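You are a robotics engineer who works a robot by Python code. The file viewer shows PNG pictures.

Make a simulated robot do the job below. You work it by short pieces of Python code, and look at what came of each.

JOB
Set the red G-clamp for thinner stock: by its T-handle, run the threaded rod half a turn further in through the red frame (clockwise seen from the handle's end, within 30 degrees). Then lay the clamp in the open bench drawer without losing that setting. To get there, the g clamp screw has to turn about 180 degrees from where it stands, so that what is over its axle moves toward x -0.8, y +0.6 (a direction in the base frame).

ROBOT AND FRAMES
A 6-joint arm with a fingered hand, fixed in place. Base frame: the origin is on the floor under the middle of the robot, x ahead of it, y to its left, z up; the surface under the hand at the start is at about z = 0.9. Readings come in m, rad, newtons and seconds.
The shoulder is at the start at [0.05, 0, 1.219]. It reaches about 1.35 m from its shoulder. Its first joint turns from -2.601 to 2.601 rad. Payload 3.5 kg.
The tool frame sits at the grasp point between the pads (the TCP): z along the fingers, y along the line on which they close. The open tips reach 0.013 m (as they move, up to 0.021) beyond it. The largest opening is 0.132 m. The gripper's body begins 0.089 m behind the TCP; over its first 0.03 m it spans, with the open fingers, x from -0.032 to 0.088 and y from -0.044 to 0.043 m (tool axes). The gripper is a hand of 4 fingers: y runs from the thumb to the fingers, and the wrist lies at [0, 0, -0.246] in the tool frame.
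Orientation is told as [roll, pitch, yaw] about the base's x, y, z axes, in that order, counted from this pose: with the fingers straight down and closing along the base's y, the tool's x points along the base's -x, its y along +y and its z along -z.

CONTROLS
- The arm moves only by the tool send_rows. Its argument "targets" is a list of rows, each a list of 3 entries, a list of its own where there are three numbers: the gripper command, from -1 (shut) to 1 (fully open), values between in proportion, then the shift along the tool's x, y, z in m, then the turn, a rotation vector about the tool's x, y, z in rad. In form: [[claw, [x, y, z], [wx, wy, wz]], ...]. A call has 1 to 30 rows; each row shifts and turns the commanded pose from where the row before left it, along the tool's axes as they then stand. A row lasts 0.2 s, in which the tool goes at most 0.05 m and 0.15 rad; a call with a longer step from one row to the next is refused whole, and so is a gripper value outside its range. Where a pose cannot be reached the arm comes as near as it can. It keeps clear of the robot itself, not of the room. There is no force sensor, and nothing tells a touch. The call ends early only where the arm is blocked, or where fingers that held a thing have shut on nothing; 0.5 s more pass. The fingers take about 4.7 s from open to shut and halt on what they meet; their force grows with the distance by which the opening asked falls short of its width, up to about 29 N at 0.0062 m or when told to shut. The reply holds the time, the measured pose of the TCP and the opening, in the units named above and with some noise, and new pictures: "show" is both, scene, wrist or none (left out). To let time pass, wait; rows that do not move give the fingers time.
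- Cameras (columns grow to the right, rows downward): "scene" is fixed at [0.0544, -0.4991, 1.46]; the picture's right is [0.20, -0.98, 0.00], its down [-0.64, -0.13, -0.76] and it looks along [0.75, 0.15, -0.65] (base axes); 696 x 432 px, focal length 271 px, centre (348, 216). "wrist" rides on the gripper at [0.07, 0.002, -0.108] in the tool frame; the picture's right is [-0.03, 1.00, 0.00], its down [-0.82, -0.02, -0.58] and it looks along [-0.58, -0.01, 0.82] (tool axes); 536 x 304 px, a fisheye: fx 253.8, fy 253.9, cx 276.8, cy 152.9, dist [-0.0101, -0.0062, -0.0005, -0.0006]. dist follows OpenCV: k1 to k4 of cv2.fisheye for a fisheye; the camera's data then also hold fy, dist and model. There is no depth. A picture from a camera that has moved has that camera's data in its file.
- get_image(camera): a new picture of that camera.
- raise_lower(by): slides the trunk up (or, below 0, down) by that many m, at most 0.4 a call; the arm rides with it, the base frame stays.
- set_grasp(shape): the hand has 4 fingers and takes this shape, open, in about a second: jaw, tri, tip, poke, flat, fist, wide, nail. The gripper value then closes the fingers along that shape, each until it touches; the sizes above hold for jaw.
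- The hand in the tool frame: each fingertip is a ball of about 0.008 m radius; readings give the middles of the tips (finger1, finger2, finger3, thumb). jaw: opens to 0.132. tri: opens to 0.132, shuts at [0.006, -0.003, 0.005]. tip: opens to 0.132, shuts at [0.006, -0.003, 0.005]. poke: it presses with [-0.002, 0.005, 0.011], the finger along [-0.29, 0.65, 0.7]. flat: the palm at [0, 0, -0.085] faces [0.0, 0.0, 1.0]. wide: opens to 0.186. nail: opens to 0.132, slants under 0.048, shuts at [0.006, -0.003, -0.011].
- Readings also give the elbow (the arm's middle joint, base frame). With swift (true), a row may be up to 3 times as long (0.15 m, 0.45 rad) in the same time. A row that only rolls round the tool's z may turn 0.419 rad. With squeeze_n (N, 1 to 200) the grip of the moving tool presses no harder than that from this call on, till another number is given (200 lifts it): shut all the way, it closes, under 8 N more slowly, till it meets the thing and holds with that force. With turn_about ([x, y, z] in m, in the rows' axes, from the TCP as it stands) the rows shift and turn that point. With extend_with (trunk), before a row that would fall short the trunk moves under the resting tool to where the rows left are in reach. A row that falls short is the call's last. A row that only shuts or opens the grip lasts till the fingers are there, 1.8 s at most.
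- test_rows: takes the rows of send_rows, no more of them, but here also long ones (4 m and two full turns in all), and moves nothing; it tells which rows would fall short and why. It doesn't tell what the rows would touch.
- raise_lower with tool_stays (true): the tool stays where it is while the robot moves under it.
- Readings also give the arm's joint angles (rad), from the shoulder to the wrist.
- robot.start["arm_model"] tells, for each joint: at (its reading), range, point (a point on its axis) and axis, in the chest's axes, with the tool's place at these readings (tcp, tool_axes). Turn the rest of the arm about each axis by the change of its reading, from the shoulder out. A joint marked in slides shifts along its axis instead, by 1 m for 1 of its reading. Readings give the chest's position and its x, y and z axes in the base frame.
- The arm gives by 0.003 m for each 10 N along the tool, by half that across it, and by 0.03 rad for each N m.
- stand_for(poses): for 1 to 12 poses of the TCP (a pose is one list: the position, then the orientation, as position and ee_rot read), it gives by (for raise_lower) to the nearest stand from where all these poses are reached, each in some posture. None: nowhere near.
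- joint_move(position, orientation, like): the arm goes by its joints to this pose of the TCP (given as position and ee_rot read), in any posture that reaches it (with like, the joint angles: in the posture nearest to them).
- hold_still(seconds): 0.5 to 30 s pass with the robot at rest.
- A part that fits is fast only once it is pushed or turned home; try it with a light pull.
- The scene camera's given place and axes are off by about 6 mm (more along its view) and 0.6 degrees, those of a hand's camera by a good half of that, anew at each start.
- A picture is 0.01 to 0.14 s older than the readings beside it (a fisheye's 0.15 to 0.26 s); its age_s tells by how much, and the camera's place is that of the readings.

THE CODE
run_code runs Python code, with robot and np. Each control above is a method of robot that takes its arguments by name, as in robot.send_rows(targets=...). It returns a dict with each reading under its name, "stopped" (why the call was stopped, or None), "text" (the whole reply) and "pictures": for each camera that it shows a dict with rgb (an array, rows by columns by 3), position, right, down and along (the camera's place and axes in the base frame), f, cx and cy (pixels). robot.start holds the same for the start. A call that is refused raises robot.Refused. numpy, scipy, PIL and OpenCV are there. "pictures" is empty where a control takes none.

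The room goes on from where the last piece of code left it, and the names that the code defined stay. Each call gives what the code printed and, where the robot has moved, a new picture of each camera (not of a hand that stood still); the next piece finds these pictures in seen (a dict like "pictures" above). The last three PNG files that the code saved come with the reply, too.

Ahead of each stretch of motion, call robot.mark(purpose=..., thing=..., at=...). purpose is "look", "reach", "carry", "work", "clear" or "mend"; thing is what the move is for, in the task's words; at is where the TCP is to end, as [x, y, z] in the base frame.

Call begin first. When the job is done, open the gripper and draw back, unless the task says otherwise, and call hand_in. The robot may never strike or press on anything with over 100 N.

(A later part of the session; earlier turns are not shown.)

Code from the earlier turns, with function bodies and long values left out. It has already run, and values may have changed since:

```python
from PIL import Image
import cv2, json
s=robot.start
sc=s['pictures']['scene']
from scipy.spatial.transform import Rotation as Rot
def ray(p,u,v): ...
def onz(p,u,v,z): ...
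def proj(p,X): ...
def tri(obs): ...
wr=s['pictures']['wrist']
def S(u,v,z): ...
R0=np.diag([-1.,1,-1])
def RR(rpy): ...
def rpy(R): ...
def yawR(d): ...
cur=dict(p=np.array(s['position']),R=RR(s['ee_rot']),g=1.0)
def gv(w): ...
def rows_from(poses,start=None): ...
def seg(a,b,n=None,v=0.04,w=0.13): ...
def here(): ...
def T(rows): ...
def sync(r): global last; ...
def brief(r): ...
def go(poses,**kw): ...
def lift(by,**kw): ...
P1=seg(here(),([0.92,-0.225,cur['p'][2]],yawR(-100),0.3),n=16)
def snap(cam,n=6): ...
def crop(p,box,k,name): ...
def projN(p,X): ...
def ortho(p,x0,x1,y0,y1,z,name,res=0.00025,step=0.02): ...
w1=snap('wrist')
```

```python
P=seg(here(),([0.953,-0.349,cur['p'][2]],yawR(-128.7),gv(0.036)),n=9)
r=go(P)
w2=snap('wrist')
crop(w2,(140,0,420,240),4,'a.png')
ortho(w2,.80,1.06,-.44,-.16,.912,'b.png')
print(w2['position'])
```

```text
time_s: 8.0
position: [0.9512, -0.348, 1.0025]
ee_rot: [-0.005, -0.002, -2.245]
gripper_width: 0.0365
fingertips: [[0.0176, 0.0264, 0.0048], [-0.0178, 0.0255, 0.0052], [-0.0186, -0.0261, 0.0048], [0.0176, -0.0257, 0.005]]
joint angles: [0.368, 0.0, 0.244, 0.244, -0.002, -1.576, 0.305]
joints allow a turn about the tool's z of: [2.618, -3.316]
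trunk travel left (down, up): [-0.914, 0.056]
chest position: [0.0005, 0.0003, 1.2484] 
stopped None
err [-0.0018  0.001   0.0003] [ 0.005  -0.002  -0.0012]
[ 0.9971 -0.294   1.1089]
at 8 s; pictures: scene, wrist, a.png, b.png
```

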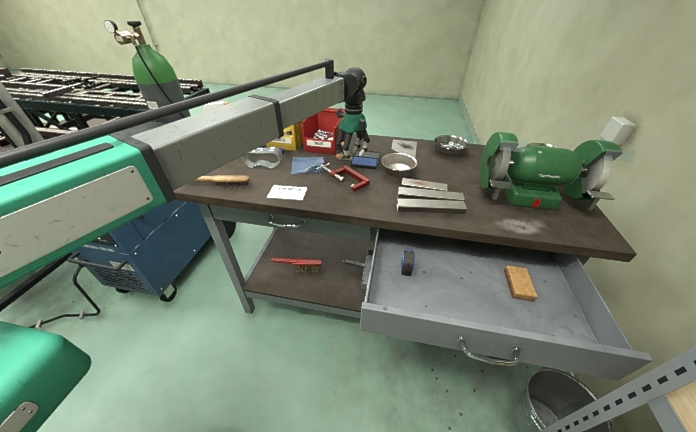

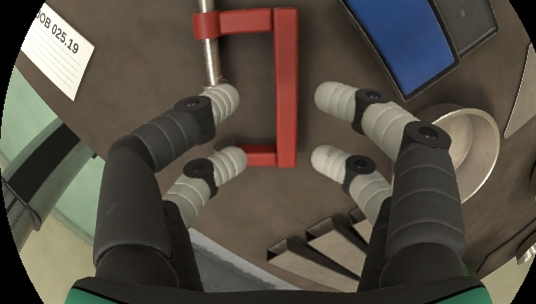

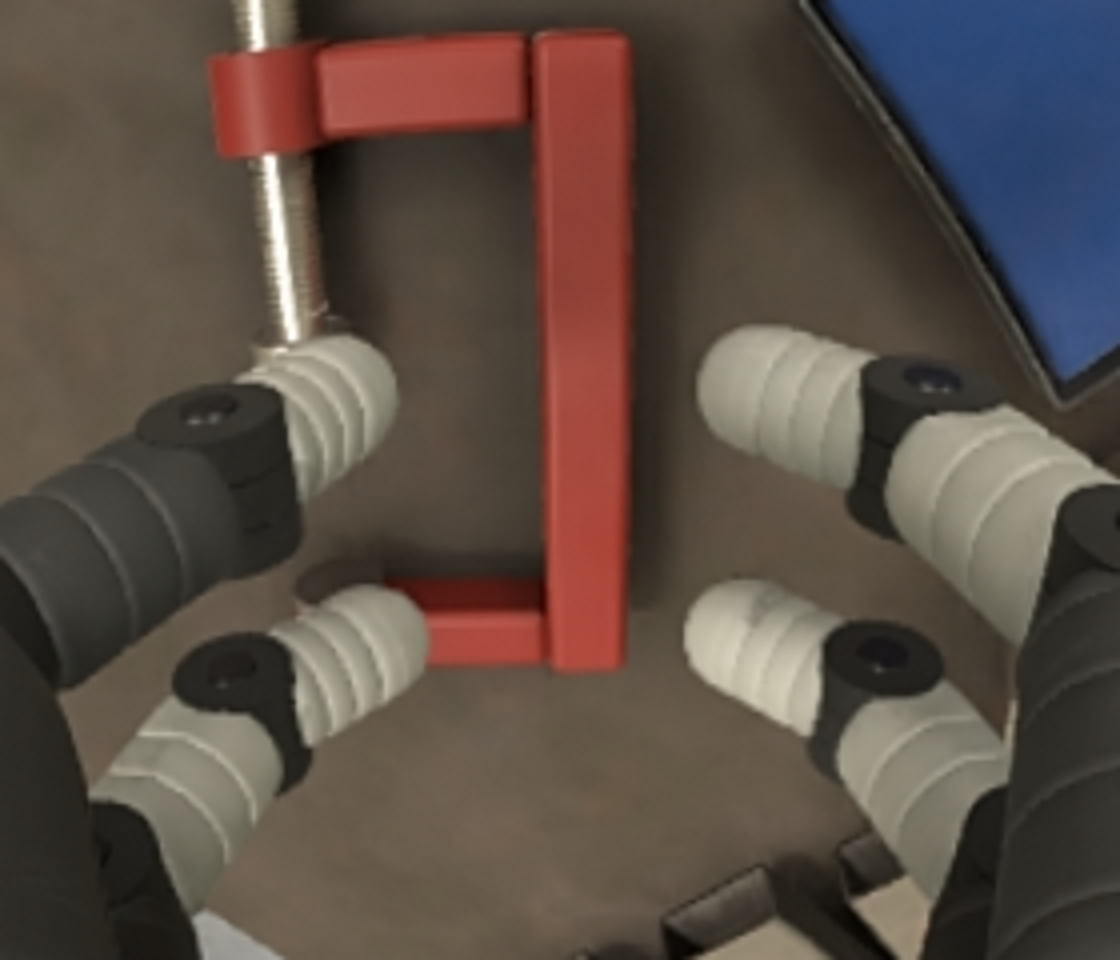

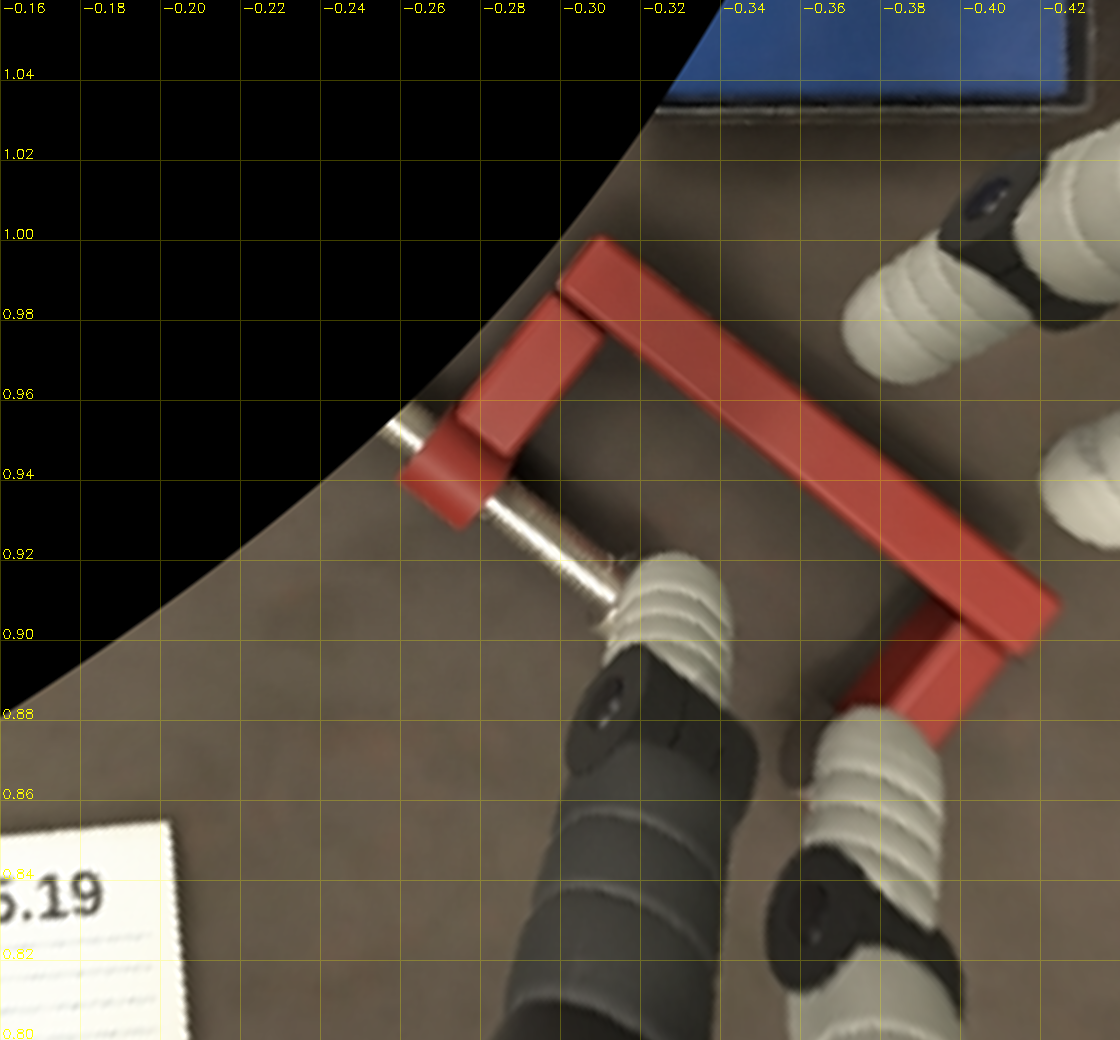

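```python
def O(p,i,j,x1=1.06,y1=-.16,z=.912,res=.00025): return (p,*proj(p,[x1-j*res,y1-i*res,z]))
print('paper',tri([O(w1,139,852),O(w2,170,821)]))
print('paper3',tri([O(w1,139,852),O(w2,170,821),(wr,87/2.5-.5,404/2.5-.5)]))
print('back corner',tri([O(w1,1100,610),O(w2,1063,604)]))
print('back corner2',tri([O(w1,1052,663),O(w2,1019,658)]))
print('arm corner',tri([O(w1,527,464),O(w2,507,455)]))
print('arm corner2',tri([O(w1,481,425),O(w2,460,416)]))
print('boss',tri([O(w1,460,492),O(w2,456,474)]))
im=np.array(Image.fromarray(w2['rgb']).resize((536*3,304*3),Image.BICUBIC))
for t in last['fingertips']:
    X=cur['p']+cur['R']@np.array(t);u=proj(w2,X);rad=.008/np.linalg.norm(X-w2['position'])*w2['f']
    cv2.circle(im,(int((u[0]+.5)*3),int((u[1]+.5)*3)),int(rad*3),(0,255,0),1)
for t in last['fingertips']:
    X=cur['p']+cur['R']@np.array(t);X[2]=.912;u=proj(w2,X);rad=.008/np.linalg.norm(X-w2['position'])*w2['f']
    cv2.circle(im,(int((u[0]+.5)*3),int((u[1]+.5)*3)),int(rad*3),(0,255,255),1)
Image.fromarray(im).save('a.png')
```

```text
paper (array([ 0.843 , -0.1965,  0.8985]), [array([ 1.5, -1.3]), array([-0.6,  1.7])])
paper3 (array([ 0.8415, -0.1975,  0.8991]), [array([0.1, 0.3]), array([-1.1,  3.5]), array([2. , 1.1])])
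back corner (array([ 0.9101, -0.4224,  0.9192]), [array([ 1.1, -1.2]), array([-0.8,  2. ])])
back corner2 (array([ 0.8971, -0.4119,  0.9187]), [array([ 1. , -1.1]), array([-0.7,  1.8])])
arm corner (array([ 0.9455, -0.2877,  0.9163]), [array([ 1.7, -1.3]), array([-1.1,  2.4])])
arm corner2 (array([ 0.9551, -0.2763,  0.9167]), [array([ 1.9, -1.3]), array([-1.1,  2.5])])
boss (array([ 0.939 , -0.2747,  0.9106]), [array([ 1.9, -1.4]), array([-1.1,  2.5])])
at 8 s; pictures: a.png
```

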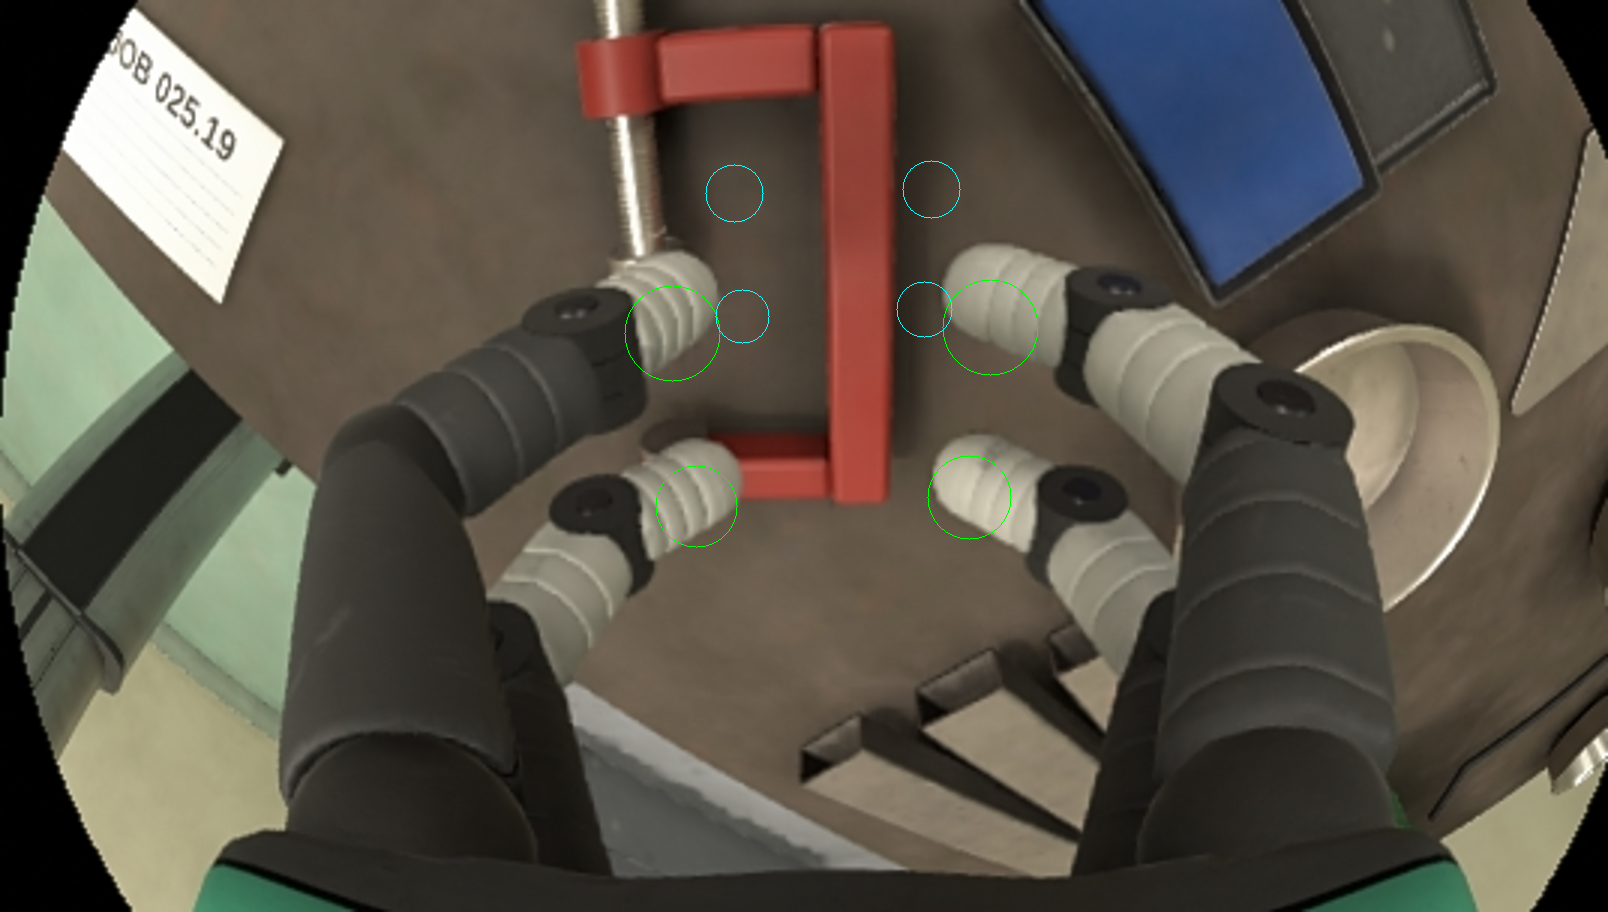

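```python
from scipy.optimize import least_squares
def attach(p,r):
    p['tp']=np.array(r['position']);p['tR']=RR(r['ee_rot']);return p
# nominal camera in tool
C2=np.array([w2['right'],w2['down'],w2['along']]).T
rs=[robot.get_image(camera='wrist') for i in range(6)]
print(rs[0].keys())
Cs=np.array([wr['right'],wr['down'],wr['along']]).T
Ct=RR(s['ee_rot']).T@Cs; ct=RR(s['ee_rot']).T@(wr['position']-np.array(s['position']))
print(Ct,ct);print(cur['R'].T@C2,cur['R'].T@(w2['position']-cur['p']))
print([q['pictures']['wrist']['position'] for q in rs])
crop(w1,(60,0,220,120),6,'a.png');crop(w2,(0,0,160,120),6,'b.png');crop(wr,(0,70,160,190),6,'c.png')
```

```text
dict_keys(['stopped', 'text', 'taken', 'pictures'])
[[-0.0251 -0.8166 -0.5766]
 [ 0.9997 -0.0219 -0.0126]
 [-0.0023 -0.5768  0.8169]] [ 0.0704  0.0015 -0.1088]
[[-0.0242 -0.8154 -0.5785]
 [ 0.9997 -0.0203 -0.0131]
 [-0.0011 -0.5787  0.8156]] [ 0.0706  0.0016 -0.1066]
[array([ 0.9971, -0.294 ,  1.1089]), array([ 0.9971, -0.294 ,  1.1089]), array([ 0.9971, -0.294 ,  1.1089]), array([ 0.9971, -0.294 ,  1.1089]), array([ 0.9971, -0.294 ,  1.1089]), array([ 0.9971, -0.294 ,  1.1089])]
at 8 s; pictures: a.png, b.png, c.png
```

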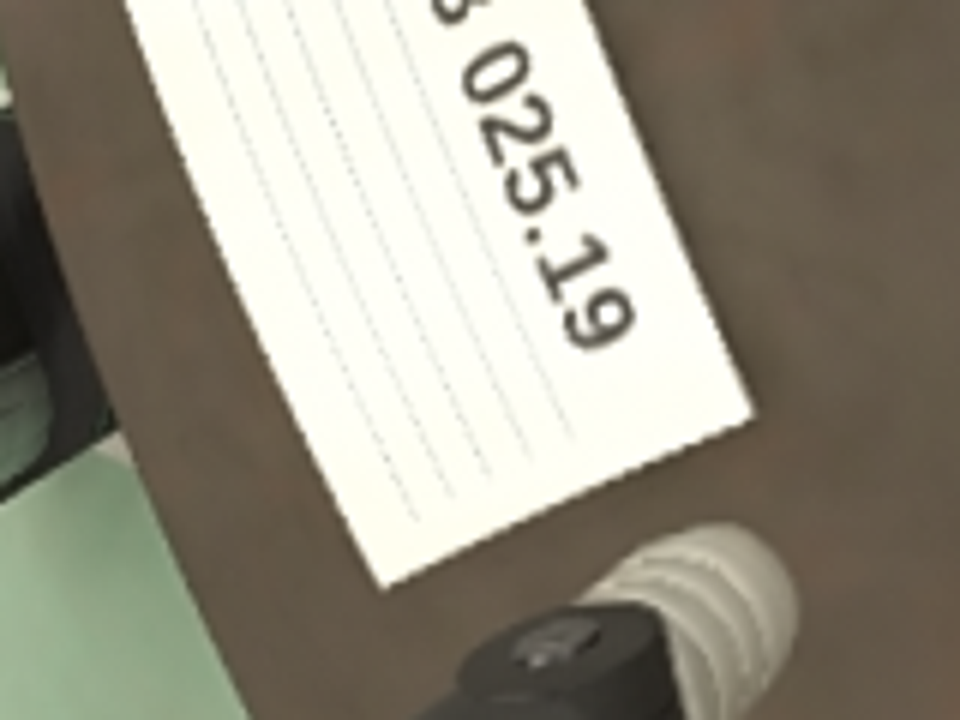

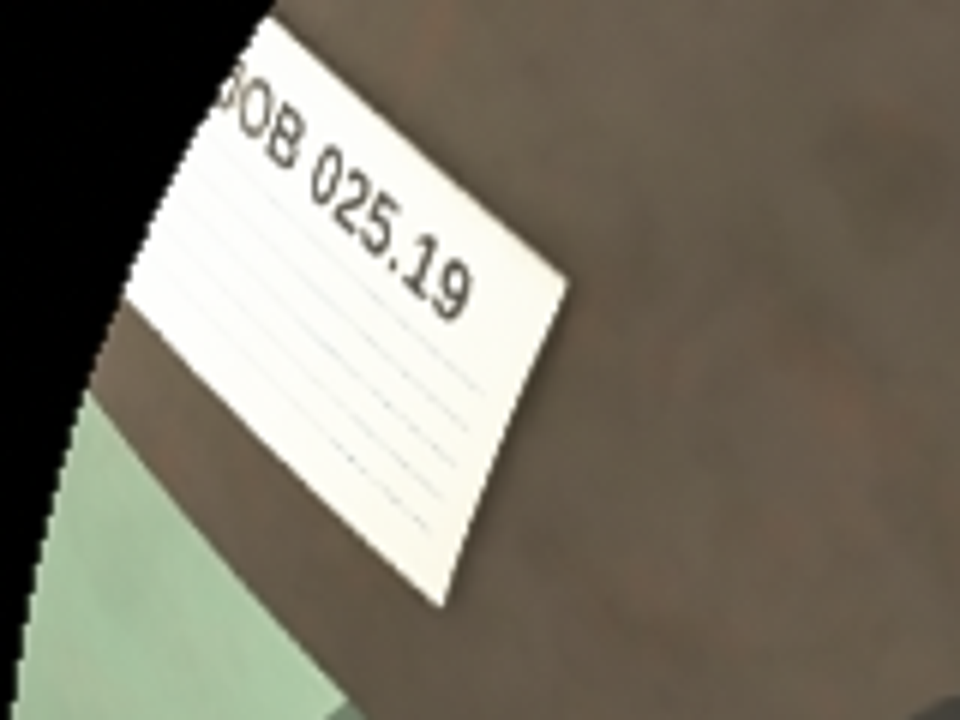

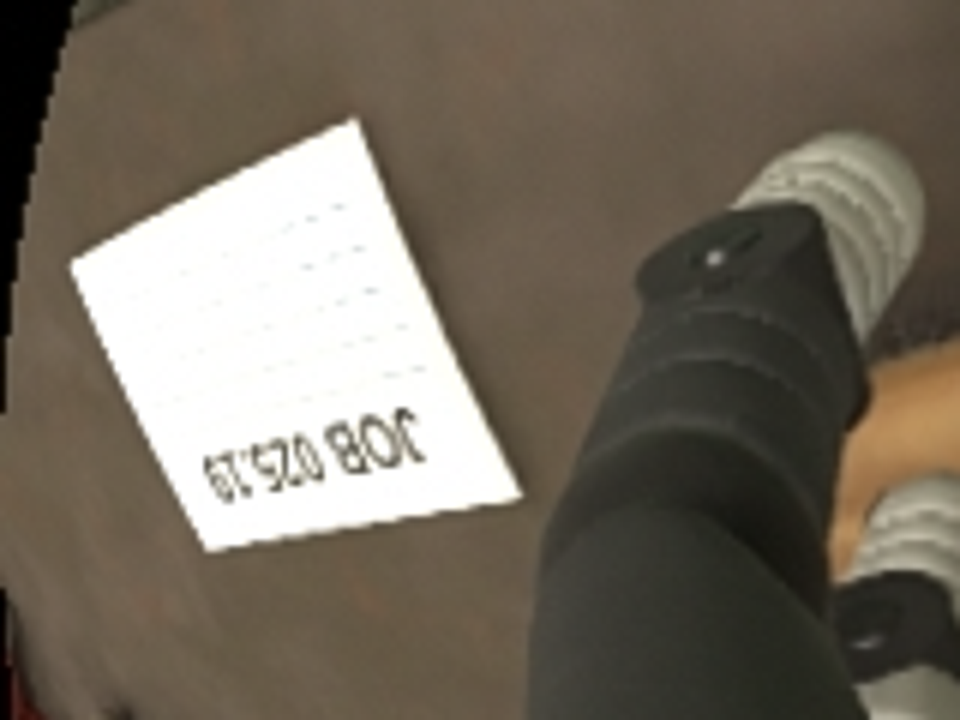

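```python
ct=np.array([.0704,.0018,-.1077]);Ct=Rot.from_matrix(R0.T@Cs).as_matrix()
def toolpose(p):
    C=Rot.from_matrix(np.array([p['right'],p['down'],p['along']]).T).as_matrix();R=C@Ct.T
    return np.array(p['position'])-R@ct,R
def fix(p,x=None):
    x=CAL if x is None else x
    t,R=toolpose(p);q=dict(p);C=R@Rot.from_rotvec(x[3:6]).as_matrix()@Ct
    q['position']=t+R@(ct+x[:3]);q['right'],q['down'],q['along']=C.T;return q
def Z(p,box,k,i,j): return (p,box[0]+i/k-.5,box[1]+j/k-.5)
feats=[[Z(w1,(60,0),6,757,415),Z(w2,(0,0),6,570,282),Z(wr,(0,70),6,205,553)],
[Z(w1,(60,0),6,384,591),Z(w2,(0,0),6,443,609),Z(wr,(0,70),6,69,263)],
[Z(w1,(60,0),6,533,237),Z(w2,(0,0),6,397,262),Z(wr,(0,70),6,256,490)],
[O(w1,1100,610),O(w2,1063,604)],[O(w1,1052,663),O(w2,1019,658)],[O(w1,527,464),O(w2,507,455)],[O(w1,481,425),O(w2,460,416)]]
tips=[(Z(w2,(140,0),4,338,395),[.0178,-.026,.005]),(Z(w2,(140,0),4,760,387),[.0178,.026,.005]),(Z(w2,(140,0),4,377,637),[-.0178,-.026,.005]),(Z(w2,(140,0),4,739,633),[-.0178,.026,.005]),
(Z(w1,(220,10),5,785,435),[.0178,.0512,.0055]),(Z(w1,(220,10),5,733,732),[-.0178,.0512,.0055]),(Z(w1,(60,0),6,718,606),[.0178,-.051,.0055]),
(Z(wr,(0,70),6,848,210),[.0178,-.074,.005]),(Z(wr,(0,0),2.5,1040,246),[.0178,.074,.005]),(Z(wr,(0,0),2.5,393,402),[-.0178,-.074,.005]),(Z(wr,(0,0),2.5,1005,392),[-.0178,.074,.005])]
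def bundle(wt):
    X0=np.concatenate([np.zeros(6)]+[tri(f)[0] for f in feats])
    def res(x):
        r=list(x[:3]/.004)+list(x[3:6]/.007)
        for i,f in enumerate(feats):
            for p,u,v in f: r+=list((proj(fix(p,x),x[6+3*i:9+3*i])-[u,v])/.4)
        for (p,u,v),t in tips:
            tp,R=toolpose(p);r+=list((proj(fix(p,x),tp+R@t)-[u,v])*wt)
        return np.array(r)
    o=least_squares(res,X0,x_scale=.001)
    print(o.x[:6],o.cost);print(o.x[6:].reshape(-1,3));print(np.round(o.fun,1));return o.x
x=bundle(0);x=bundle(1.);CAL=x[:6]
```

```text
[-0.0011  0.008   0.0002 -0.008   0.0013 -0.0037] 45.346185307569506
[[ 0.8478 -0.2012  0.8909]
 [ 0.768  -0.209   0.89  ]
 [ 0.8253 -0.1625  0.8942]
 [ 0.9188 -0.429   0.9175]
 [ 0.9055 -0.4186  0.9167]
 [ 0.9536 -0.2936  0.9129]
 [ 0.9633 -0.282   0.9132]]
[-0.3  2.   0.1 -1.1  0.2 -0.5 -1.7  0.7  0.9  0.8  3.4  1.9 -1.3 -0.3
  1.   1.3  2.1  1.2  3.3 -0.5 -2.8 -1.8 -4.6 -3.3  0.5 -0.6 -0.2  0.6
  0.1 -0.1 -0.   0.1 -0.2  0.1  0.1 -0.2 -0.1  0.1  0.  -0.1 -0.   0.
 -0.   0.  -0.   0.  -0.   0.  -0.   0.  -0.   0.  -0.   0.  -0.   0.
 -0.   0.  -0.   0.  -0.   0. ]
[-0.0086  0.0009 -0.0034  0.0102  0.0318 -0.0033] 148.50005872213012
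[[ 0.8426 -0.1982  0.9049]
 [ 0.7671 -0.2059  0.9054]
 [ 0.8208 -0.1611  0.9088]
 [ 0.9086 -0.4244  0.9152]
 [ 0.8956 -0.4135  0.9155]
 [ 0.9437 -0.2886  0.9179]
 [ 0.9532 -0.2772  0.9187]]
[-2.2  0.2 -0.8  1.5  4.5 -0.5  1.6 -1.  -1.2  2.7  1.3  0.3  1.4 -0.7
 -1.6  2.6  2.   0.4  6.1 -3.2 -3.5  0.2 -8.  -4.8  1.2 -1.3 -0.5  1.3
  0.8 -0.9 -0.3  0.9  3.  -2.2 -1.2  2.9  3.6 -2.4 -1.3  3.5 -0.8  0.4
 -0.8  0.5 -2.6 -0.7 -0.5 -0.9 -0.5  1.2 -0.1 -0.3 -1.8  0.8 -0.5  0.5
 -1.5  2.3 -0.9 -1.6 -0.7 -0.9]
at 8 s; pictures: none, as the robot has not moved
```

```python
feats[2]=feats[2][:2]
def bundle(wt):
    X0=np.concatenate([np.zeros(9)]+[tri(f)[0] for f in feats])
    def res(x):
        r=list(x[:3]/.004)+list(x[3:6]/.007)+list(x[6:9]/[.0005,.005,.008])
        for i,f in enumerate(feats):
            for p,u,v in f: r+=list((proj(fix(p,x),x[9+3*i:12+3*i])-[u,v])/.4)
        for (p,u,v),t in tips:
            tp,R=toolpose(p);r+=list((proj(fix(p,x),tp+R@(t+x[6:9]*[1,np.sign(t[1]),1]))-[u,v])*wt)
        return np.array(r)
    o=least_squares(res,X0,x_scale=.001)
    sd=np.sqrt(np.diag(np.linalg.inv(o.jac.T@o.jac)))
    print(o.x[:9],o.cost,'\nsd',sd[:12]);print(o.x[9:].reshape(-1,3));print(np.round(o.fun,1));return o.x
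x=bundle(0);x=bundle(1.);CAL=x[:6]
```

```text
[-0.0029  0.0062  0.0002 -0.0019  0.0043 -0.007   0.     -0.      0.    ] 3.7563551276449303 
sd [0.0016 0.0012 0.004  0.0054 0.005  0.0041 0.0005 0.005  0.008  0.0006
 0.0009 0.0044]
[[ 0.8469 -0.2015  0.8954]
 [ 0.7685 -0.2095  0.8947]
 [ 0.8204 -0.1631  0.8942]
 [ 0.9166 -0.4275  0.9182]
 [ 0.9034 -0.4172  0.9176]
 [ 0.9507 -0.2929  0.9144]
 [ 0.9603 -0.2813  0.9147]]
[-0.7  1.5  0.  -0.3  0.6 -1.   0.  -0.   0.  -0.4  0.5  0.  -0.6  0.2
 -0.1 -0.2 -0.3  0.3  0.  -0.4  0.1  0.5 -0.4 -0.3  0.8  0.5 -0.5 -0.2
  0.5  0.1 -0.1 -0.   0.1 -0.1  0.1  0.  -0.1  0.  -0.  -0.   0.  -0.
  0.  -0.   0.  -0.   0.  -0.   0.  -0.   0.  -0.   0.  -0.   0.  -0.
  0.  -0.   0.  -0.   0.  -0.   0. ]
[-0.0088  0.0001  0.0034  0.0081  0.0265 -0.0067  0.0002 -0.0009  0.0047] 59.19321638693463 
sd [0.0008 0.0006 0.0036 0.0038 0.0044 0.0019 0.0005 0.0003 0.0036 0.0003
 0.0005 0.0038]
[[ 0.8429 -0.1996  0.8991]
 [ 0.7678 -0.2075  0.8994]
 [ 0.8167 -0.1626  0.8986]
 [ 0.909  -0.4241  0.9112]
 [ 0.896  -0.4135  0.9113]
 [ 0.9432 -0.2895  0.9124]
 [ 0.9526 -0.2781  0.9132]]
[-2.2  0.   0.9  1.2  3.8 -1.   0.3 -0.2  0.6  2.2 -1.1 -1.3  0.4 -2.4
 -1.6  2.1 -0.8 -1.5  0.7 -1.6 -1.   2.  -1.7 -1.   3.   0.9 -1.  -0.4
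  0.9  0.5 -0.5 -0.2  0.5  2.1 -1.5 -0.8  2.1  2.6 -1.8 -1.   2.5  0.6
 -0.2 -1.2  0.2 -1.4 -0.5 -1.1 -0.6 -0.1  1.  -0.2  0.1 -1.3  0.  -0.8
 -0.3 -0.6  2.3 -1.  -1.5 -0.5 -0.4]
at 8 s; pictures: none, as the robot has not moved
```

```python
CAL=np.zeros(6)
tp,R=toolpose(w2);print(tp,rpy(R))
cur['p'],cur['R']=tp,yawR(np.degrees(rpy(R)[2]))
tgt=cur['p']+cur['R']@np.array([.004,.0055,0])
r=go(seg(here(),(tgt,cur['R'],cur['g']),n=1))
r=lift(0.916-tp[2])
w3=snap('wrist');print(toolpose(w3)[0])
crop(w3,(0,0,536,304),3,'a.png')
```

```text
[ 0.9511 -0.348   1.0015] [-0.0053 -0.0043 -2.243 ]
time_s: 8.5
position: [0.9592, -0.3488, 1.0016]
ee_rot: [-0.005, -0.002, -2.245]
gripper_width: 0.0363
fingertips: [[0.0176, 0.0264, 0.0048], [-0.0178, 0.0255, 0.0052], [-0.0186, -0.0261, 0.0048], [0.0176, -0.0257, 0.005]]
joint angles: [0.367, 0.0, 0.246, 0.246, -0.002, -1.576, 0.307]
joints allow a turn about the tool's z of: [2.618, -3.316]
trunk travel left (down, up): [-0.914, 0.056]
chest position: [0.0007, 0.0004, 1.2484] 
stopped None
err [ 0.0013 -0.0005  0.0001] [ 0.005 -0.002  0.002]
time_s: 9.8
position: [0.9568, -0.3488, 0.9158]
ee_rot: [-0.005, -0.002, -2.245]
gripper_width: 0.0363
fingertips: [[0.0176, 0.0264, 0.0048], [-0.0178, 0.0255, 0.0052], [-0.0186, -0.0261, 0.0048], [0.0176, -0.0257, 0.005]]
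joint angles: [0.367, 0.0, 0.246, 0.246, -0.002, -1.576, 0.307]
trunk travel left (down, up): [-0.828, 0.142]
chest position: [-0.0, 0.0, 1.1618] 
stopped None
[ 0.956  -0.3492  0.9148]
at 10 s; pictures: scene, wrist, a.png
```

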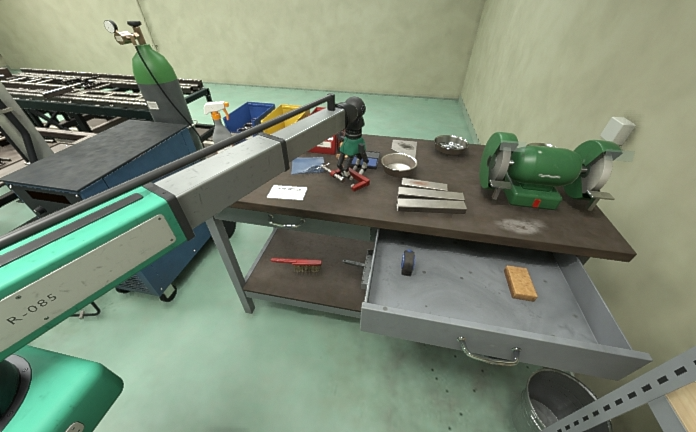

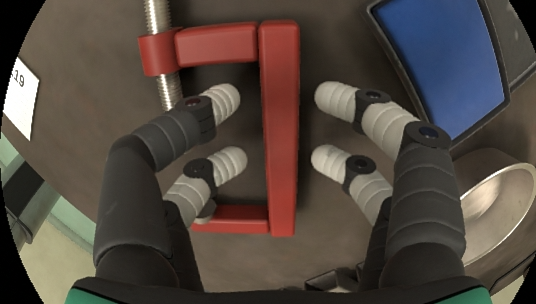

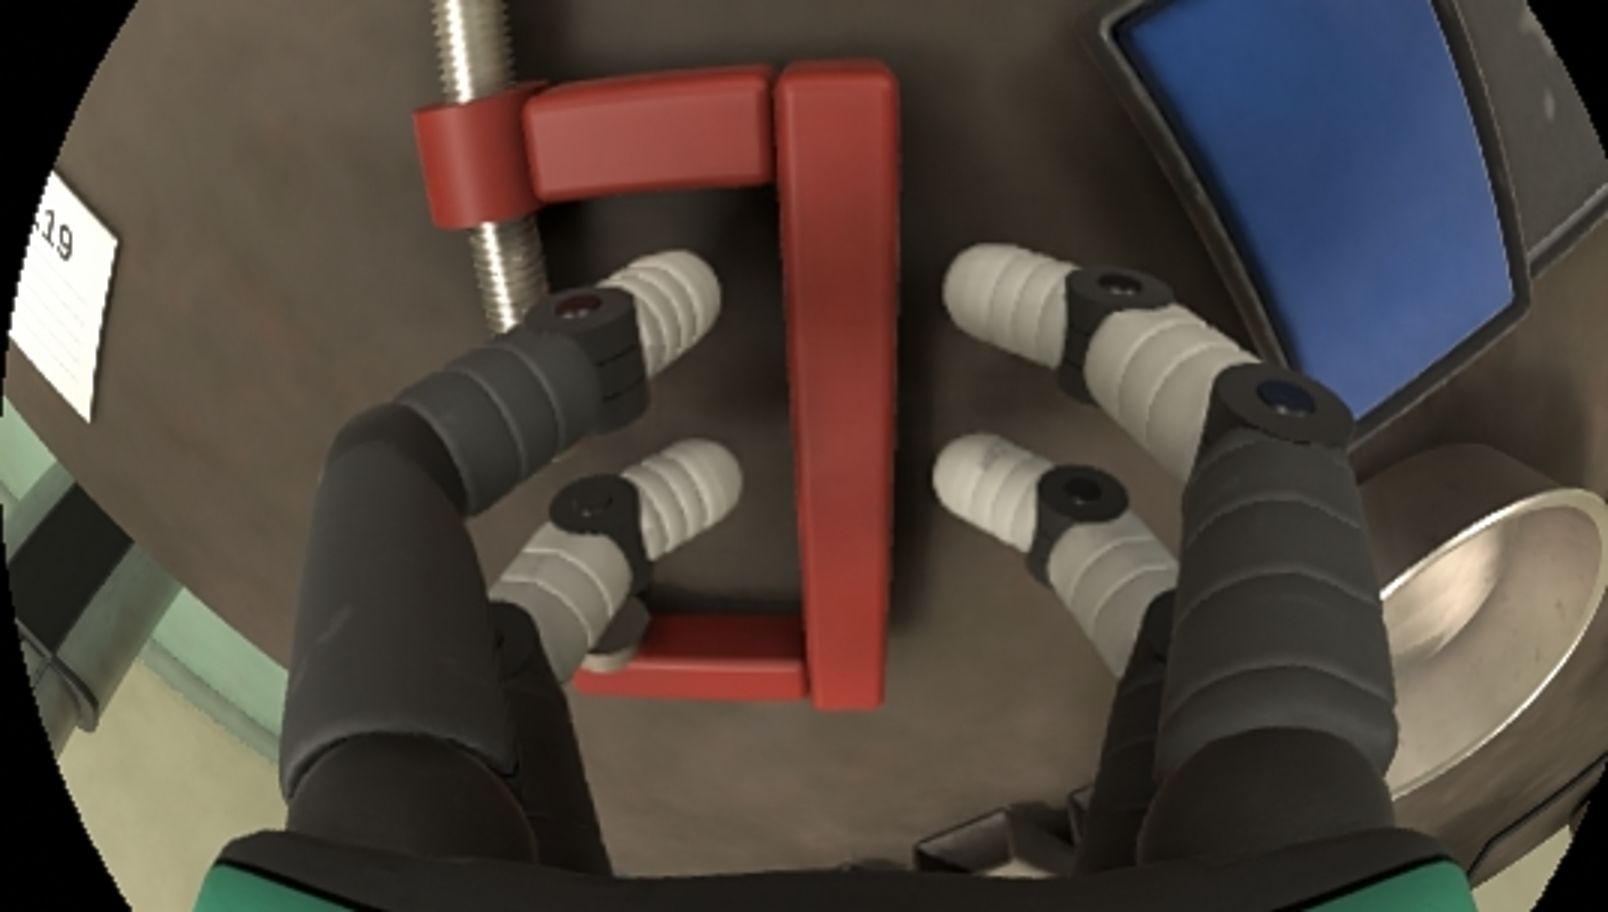

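```python
print(tri([Z(w2,(0,0),3,856,22),Z(w3,(0,0),3,838,60)]))
print(tri([Z(w2,(0,0),3,860,503),Z(w3,(0,0),3,847,710)]))
print(tri([Z(w2,(0,0),3,662,101),Z(w3,(0,0),3,540,204)]))
print(tri([Z(w2,(0,0),6,570,282),Z(w3,(0,0),3,118,241)]))
print(tri([Z(w2,(0,0),6,443,609),Z(w3,(0,0),3,89,424)]))
for z in (.914,.918,.922,.926):
    print(z,[np.linalg.norm(onz(*Z(p,(0,0),3,*a),z)-onz(*Z(p,(0,0),3,*b),z)) for p,a,b in[(w2,(856,22),(860,503)),(w3,(838,60),(847,710))]])
```

```text
(array([ 0.9958, -0.3034,  0.9116]), [array([-0.2, -0.1]), array([0.3, 0.1])])
(array([ 0.8967, -0.427 ,  0.9011]), [array([-0.4, -0. ]), array([0.5, 0. ])])
(array([ 0.9427, -0.2872,  0.9017]), [array([0.8, 0.9]), array([-1.3, -1.4])])
(array([ 0.8286, -0.1862,  0.8759]), [array([0.2, 0.6]), array([-0.3, -0.8])])
(array([ 0.7453, -0.1946,  0.8776]), [array([0.2, 0.3]), array([-0.2, -0.3])])
0.914 [np.float64(0.14808002082046343), np.float64(0.14057496785474968)]
0.918 [np.float64(0.14504092342035127), np.float64(0.13537330391932875)]
0.922 [np.float64(0.14200182602023914), np.float64(0.1301716399839079)]
0.926 [np.float64(0.13896272862012707), np.float64(0.12496997604848699)]
at 10 s; pictures: none, as the robot has not moved
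```

```python
r=robot.hold_still(seconds=0.5);brief(r)
w3b=snap('wrist');print(toolpose(w3b)[0],w3b['age_s'],w3['age_s'],w2['age_s'])
print(np.abs(w3b['rgb'].astype(float)-w3['rgb']).mean())
crop(w3b,(0,0,536,304),3,'a.png')
s3=snap('scene');crop(s3,(310,120,400,200),12,'b.png')
```

```text
time_s: 10.3
position: [0.9577, -0.3489, 0.918]
ee_rot: [-0.005, -0.002, -2.245]
gripper_width: 0.0363
fingertips: [[0.0176, 0.0264, 0.0048], [-0.0178, 0.0255, 0.0052], [-0.0186, -0.0261, 0.0048], [0.0176, -0.0257, 0.005]]
joint angles: [0.367, 0.0, 0.246, 0.246, -0.002, -1.576, 0.307]
trunk travel left (down, up): [-0.828, 0.142]
chest position: [-0.0002, 0.0003, 1.1636] 
stopped None
[ 0.9569 -0.3486  0.917 ] 0.206 0.195 0.224
9.071486727546478
at 10 s; pictures: scene, wrist, a.png, b.png
```

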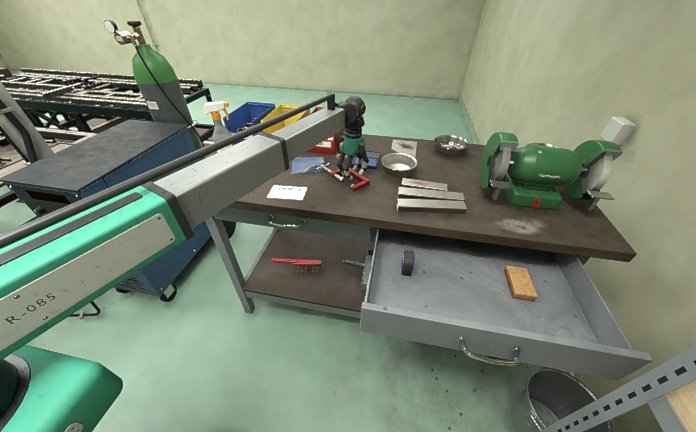

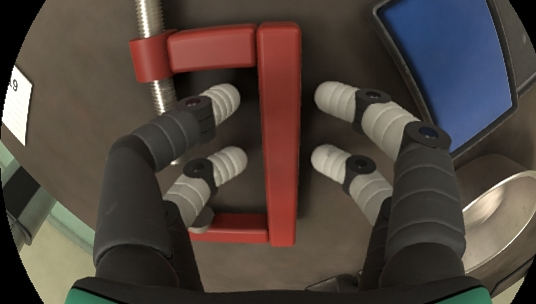

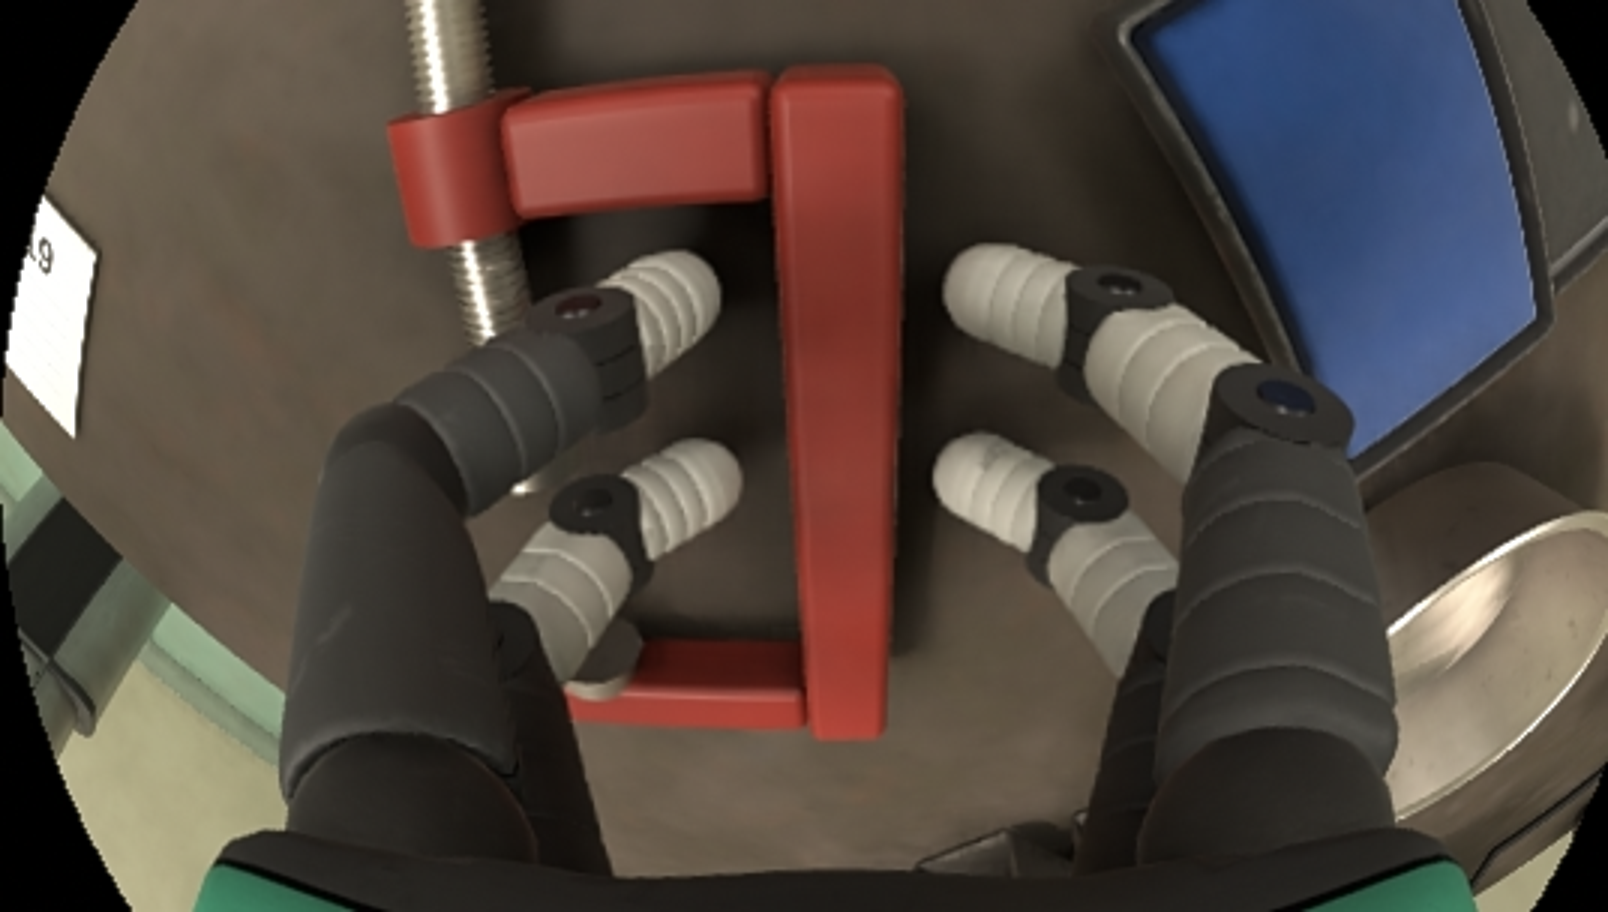

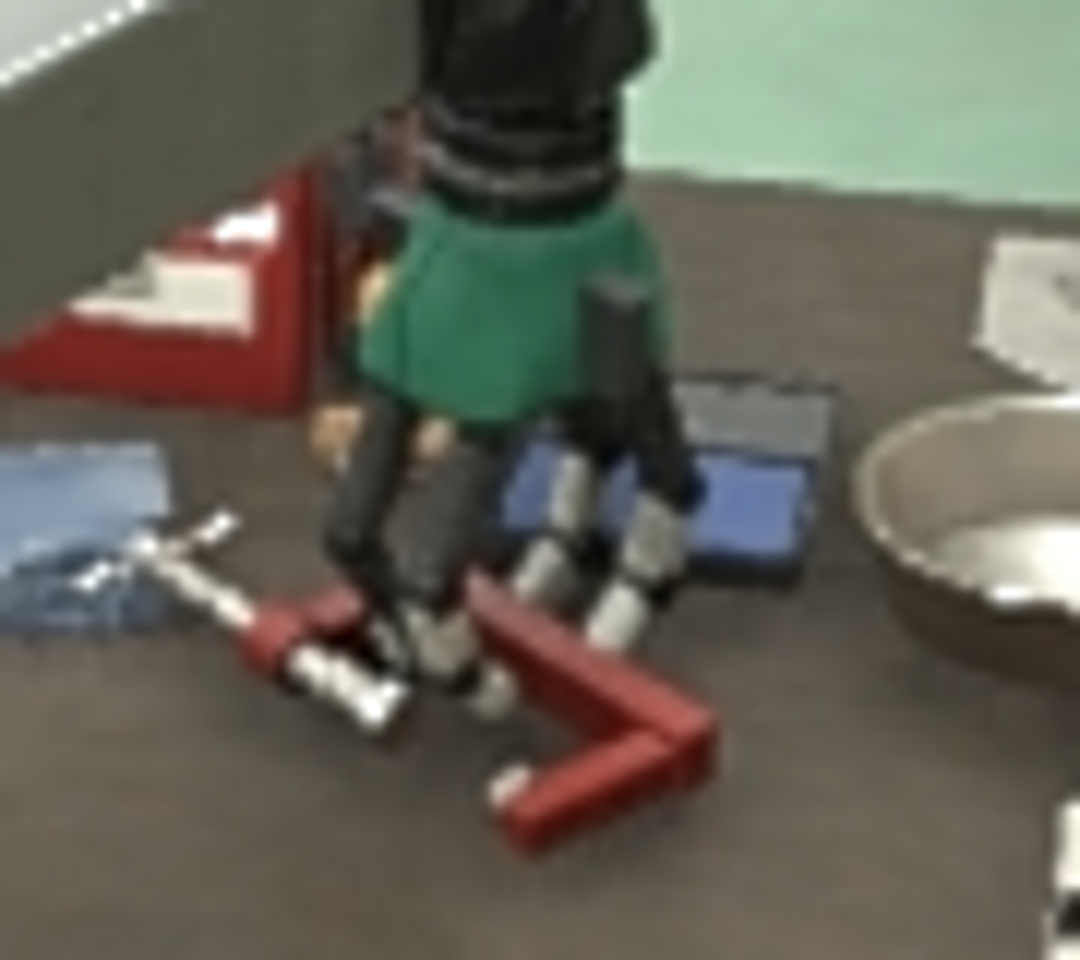

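```python
print(tri([Z(w2,(0,0),3,856,22),Z(w3b,(0,0),3,838,65)]))
print(tri([Z(w2,(0,0),3,860,503),Z(w3b,(0,0),3,849,741)]))
print(tri([Z(w2,(0,0),3,662,101),Z(w3b,(0,0),3,520,221)]))
print(tri([Z(w2,(0,0),6,570,282),Z(w3b,(0,0),3,97,253)]))
print(tri([Z(w2,(0,0),6,443,609),Z(w3b,(0,0),3,74,439)]))
```

```text
(array([ 0.9958, -0.3037,  0.9082]), [array([-0., -0.]), array([0.1, 0. ])])
(array([ 0.9088, -0.4119,  0.9254]), [array([0.2, 0. ]), array([-0.3, -0. ])])
(array([ 0.948 , -0.2875,  0.9218]), [array([0.5, 0.6]), array([-0.8, -0.9])])
(array([ 0.8487, -0.1981,  0.9032]), [array([-0. , -0.1]), array([0.1, 0.1])])
(array([ 0.7752, -0.2059,  0.9049]), [array([-0. , -0.1]), array([0.1, 0.1])])
at 10 s; pictures: none, as the robot has not moved
```

```python
sync(r)
r=robot.send_rows(targets=[[-1,[0,0,0],[0,0,0]]]);sync(r);cur['g']=-1;brief(r)
if 0.009<r['gripper_width']<0.02:
    robot.mark(purpose='carry',thing='red G-clamp, to the bench edge so that its T-handle can turn',at=[0.793,-0.306,0.917])
    r=lift(0.015)
    w4=snap('wrist');crop(w4,(0,0,536,304),3,'a.png')
    s4=snap('scene');crop(s4,(280,120,400,200),10,'b.png')
```

```text
time_s: 12.1
position: [0.9579, -0.349, 0.9175]
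ee_rot: [-0.005, -0.001, -2.243]
gripper_width: 0.0134
fingertips: [[0.0187, 0.0151, 0.0039], [-0.0185, 0.0156, 0.0043], [-0.0179, -0.0129, 0.0039], [0.0181, -0.0125, 0.0053]]
joint angles: [0.367, 0.0, 0.246, 0.246, 0.0, -1.576, 0.305]
joints allow a turn about the tool's z of: [2.618, -3.316]
trunk travel left (down, up): [-0.828, 0.142]
chest position: [0.0001, 0.0002, 1.1634] 
stopped None
time_s: 13.2
position: [0.9581, -0.3495, 0.9336]
ee_rot: [-0.001, -0.004, -2.245]
gripper_width: 0.0134
fingertips: [[0.0187, 0.0151, 0.0039], [-0.0185, 0.0156, 0.0043], [-0.0179, -0.0129, 0.0039], [0.0181, -0.0125, 0.0053]]
joint angles: [0.367, 0.0, 0.246, 0.246, -0.003, -1.573, 0.307]
trunk travel left (down, up): [-0.843, 0.127]
chest position: [-0.0002, -0.0005, 1.1807] 
stopped None
at 13 s; pictures: scene, wrist, a.png, b.png
```

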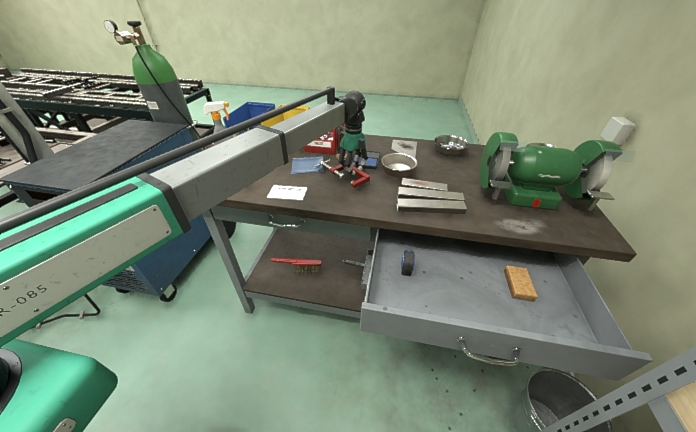

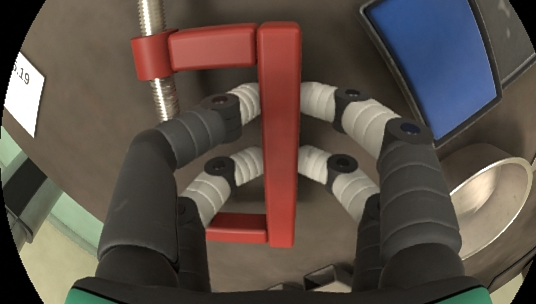

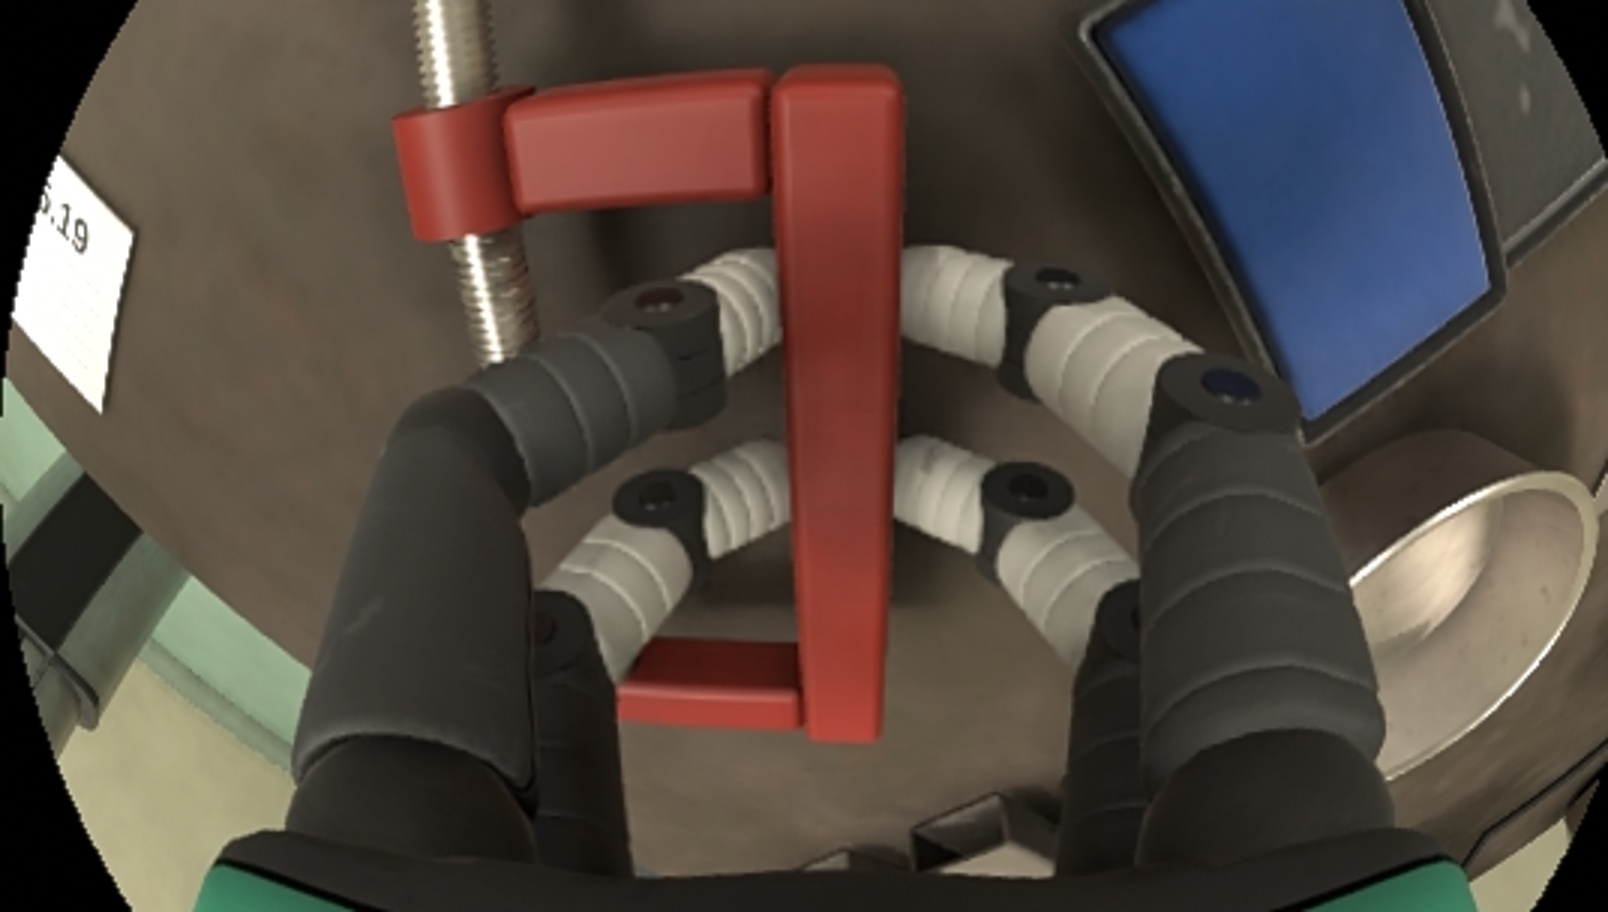

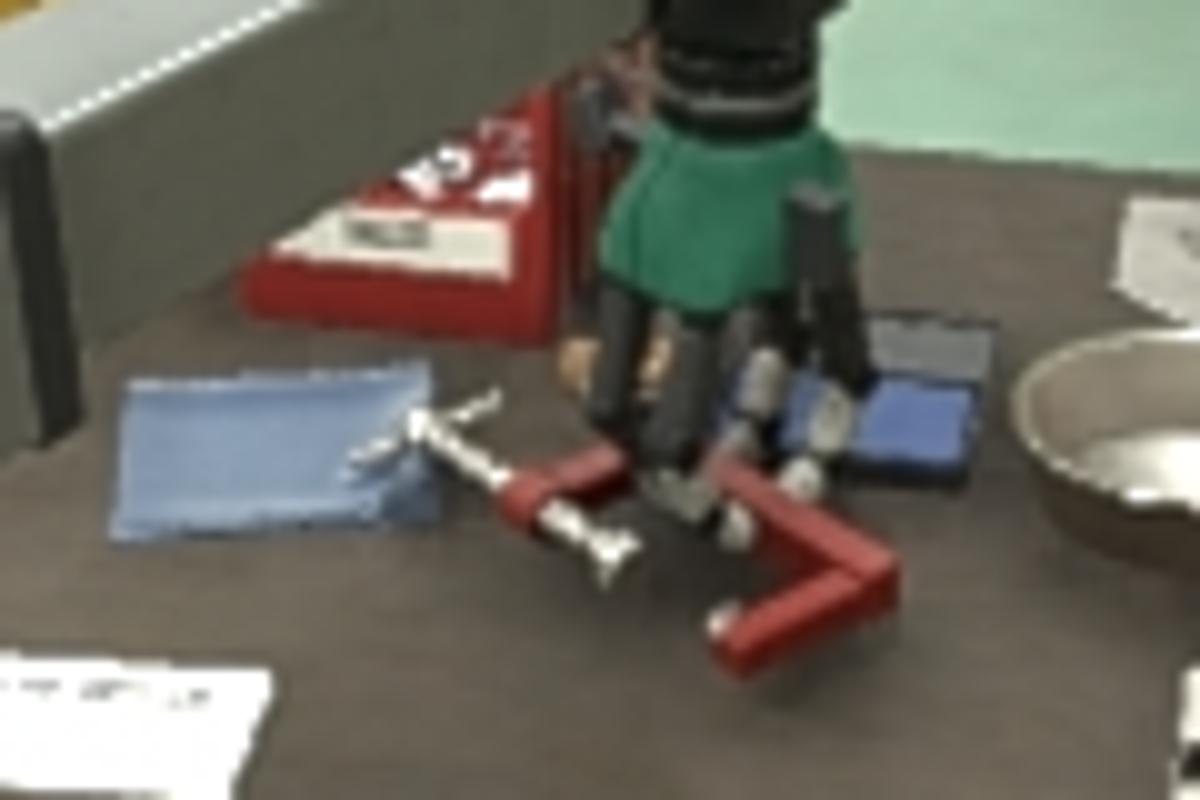

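```python
cur['p']=np.array([.9579,-.3492,.9325]);cur['R']=yawR(-128.6)
r=go(seg(here(),([0.937,-0.366,.9325],yawR(-126),-1),n=3))
s5=snap('scene');crop(s5,(280,120,400,200),10,'b.png')
```

```text
time_s: 14.3
position: [0.9365, -0.3654, 0.933]
ee_rot: [0.0, -0.005, -2.2]
gripper_width: 0.0134
fingertips: [[0.0187, 0.0151, 0.0039], [-0.0185, 0.0156, 0.0043], [-0.0179, -0.0129, 0.0039], [0.0181, -0.0125, 0.0053]]
joint angles: [0.389, 0.0, 0.239, 0.239, -0.005, -1.571, 0.239]
joints allow a turn about the tool's z of: [2.618, -3.142]
trunk travel left (down, up): [-0.843, 0.127]
chest position: [-0.0003, -0.0005, 1.1807] 
stopped None
err [-0.0005  0.0006  0.0005] [ 0.     -0.005   0.0009]
at 14 s; pictures: scene, wrist, b.png
```

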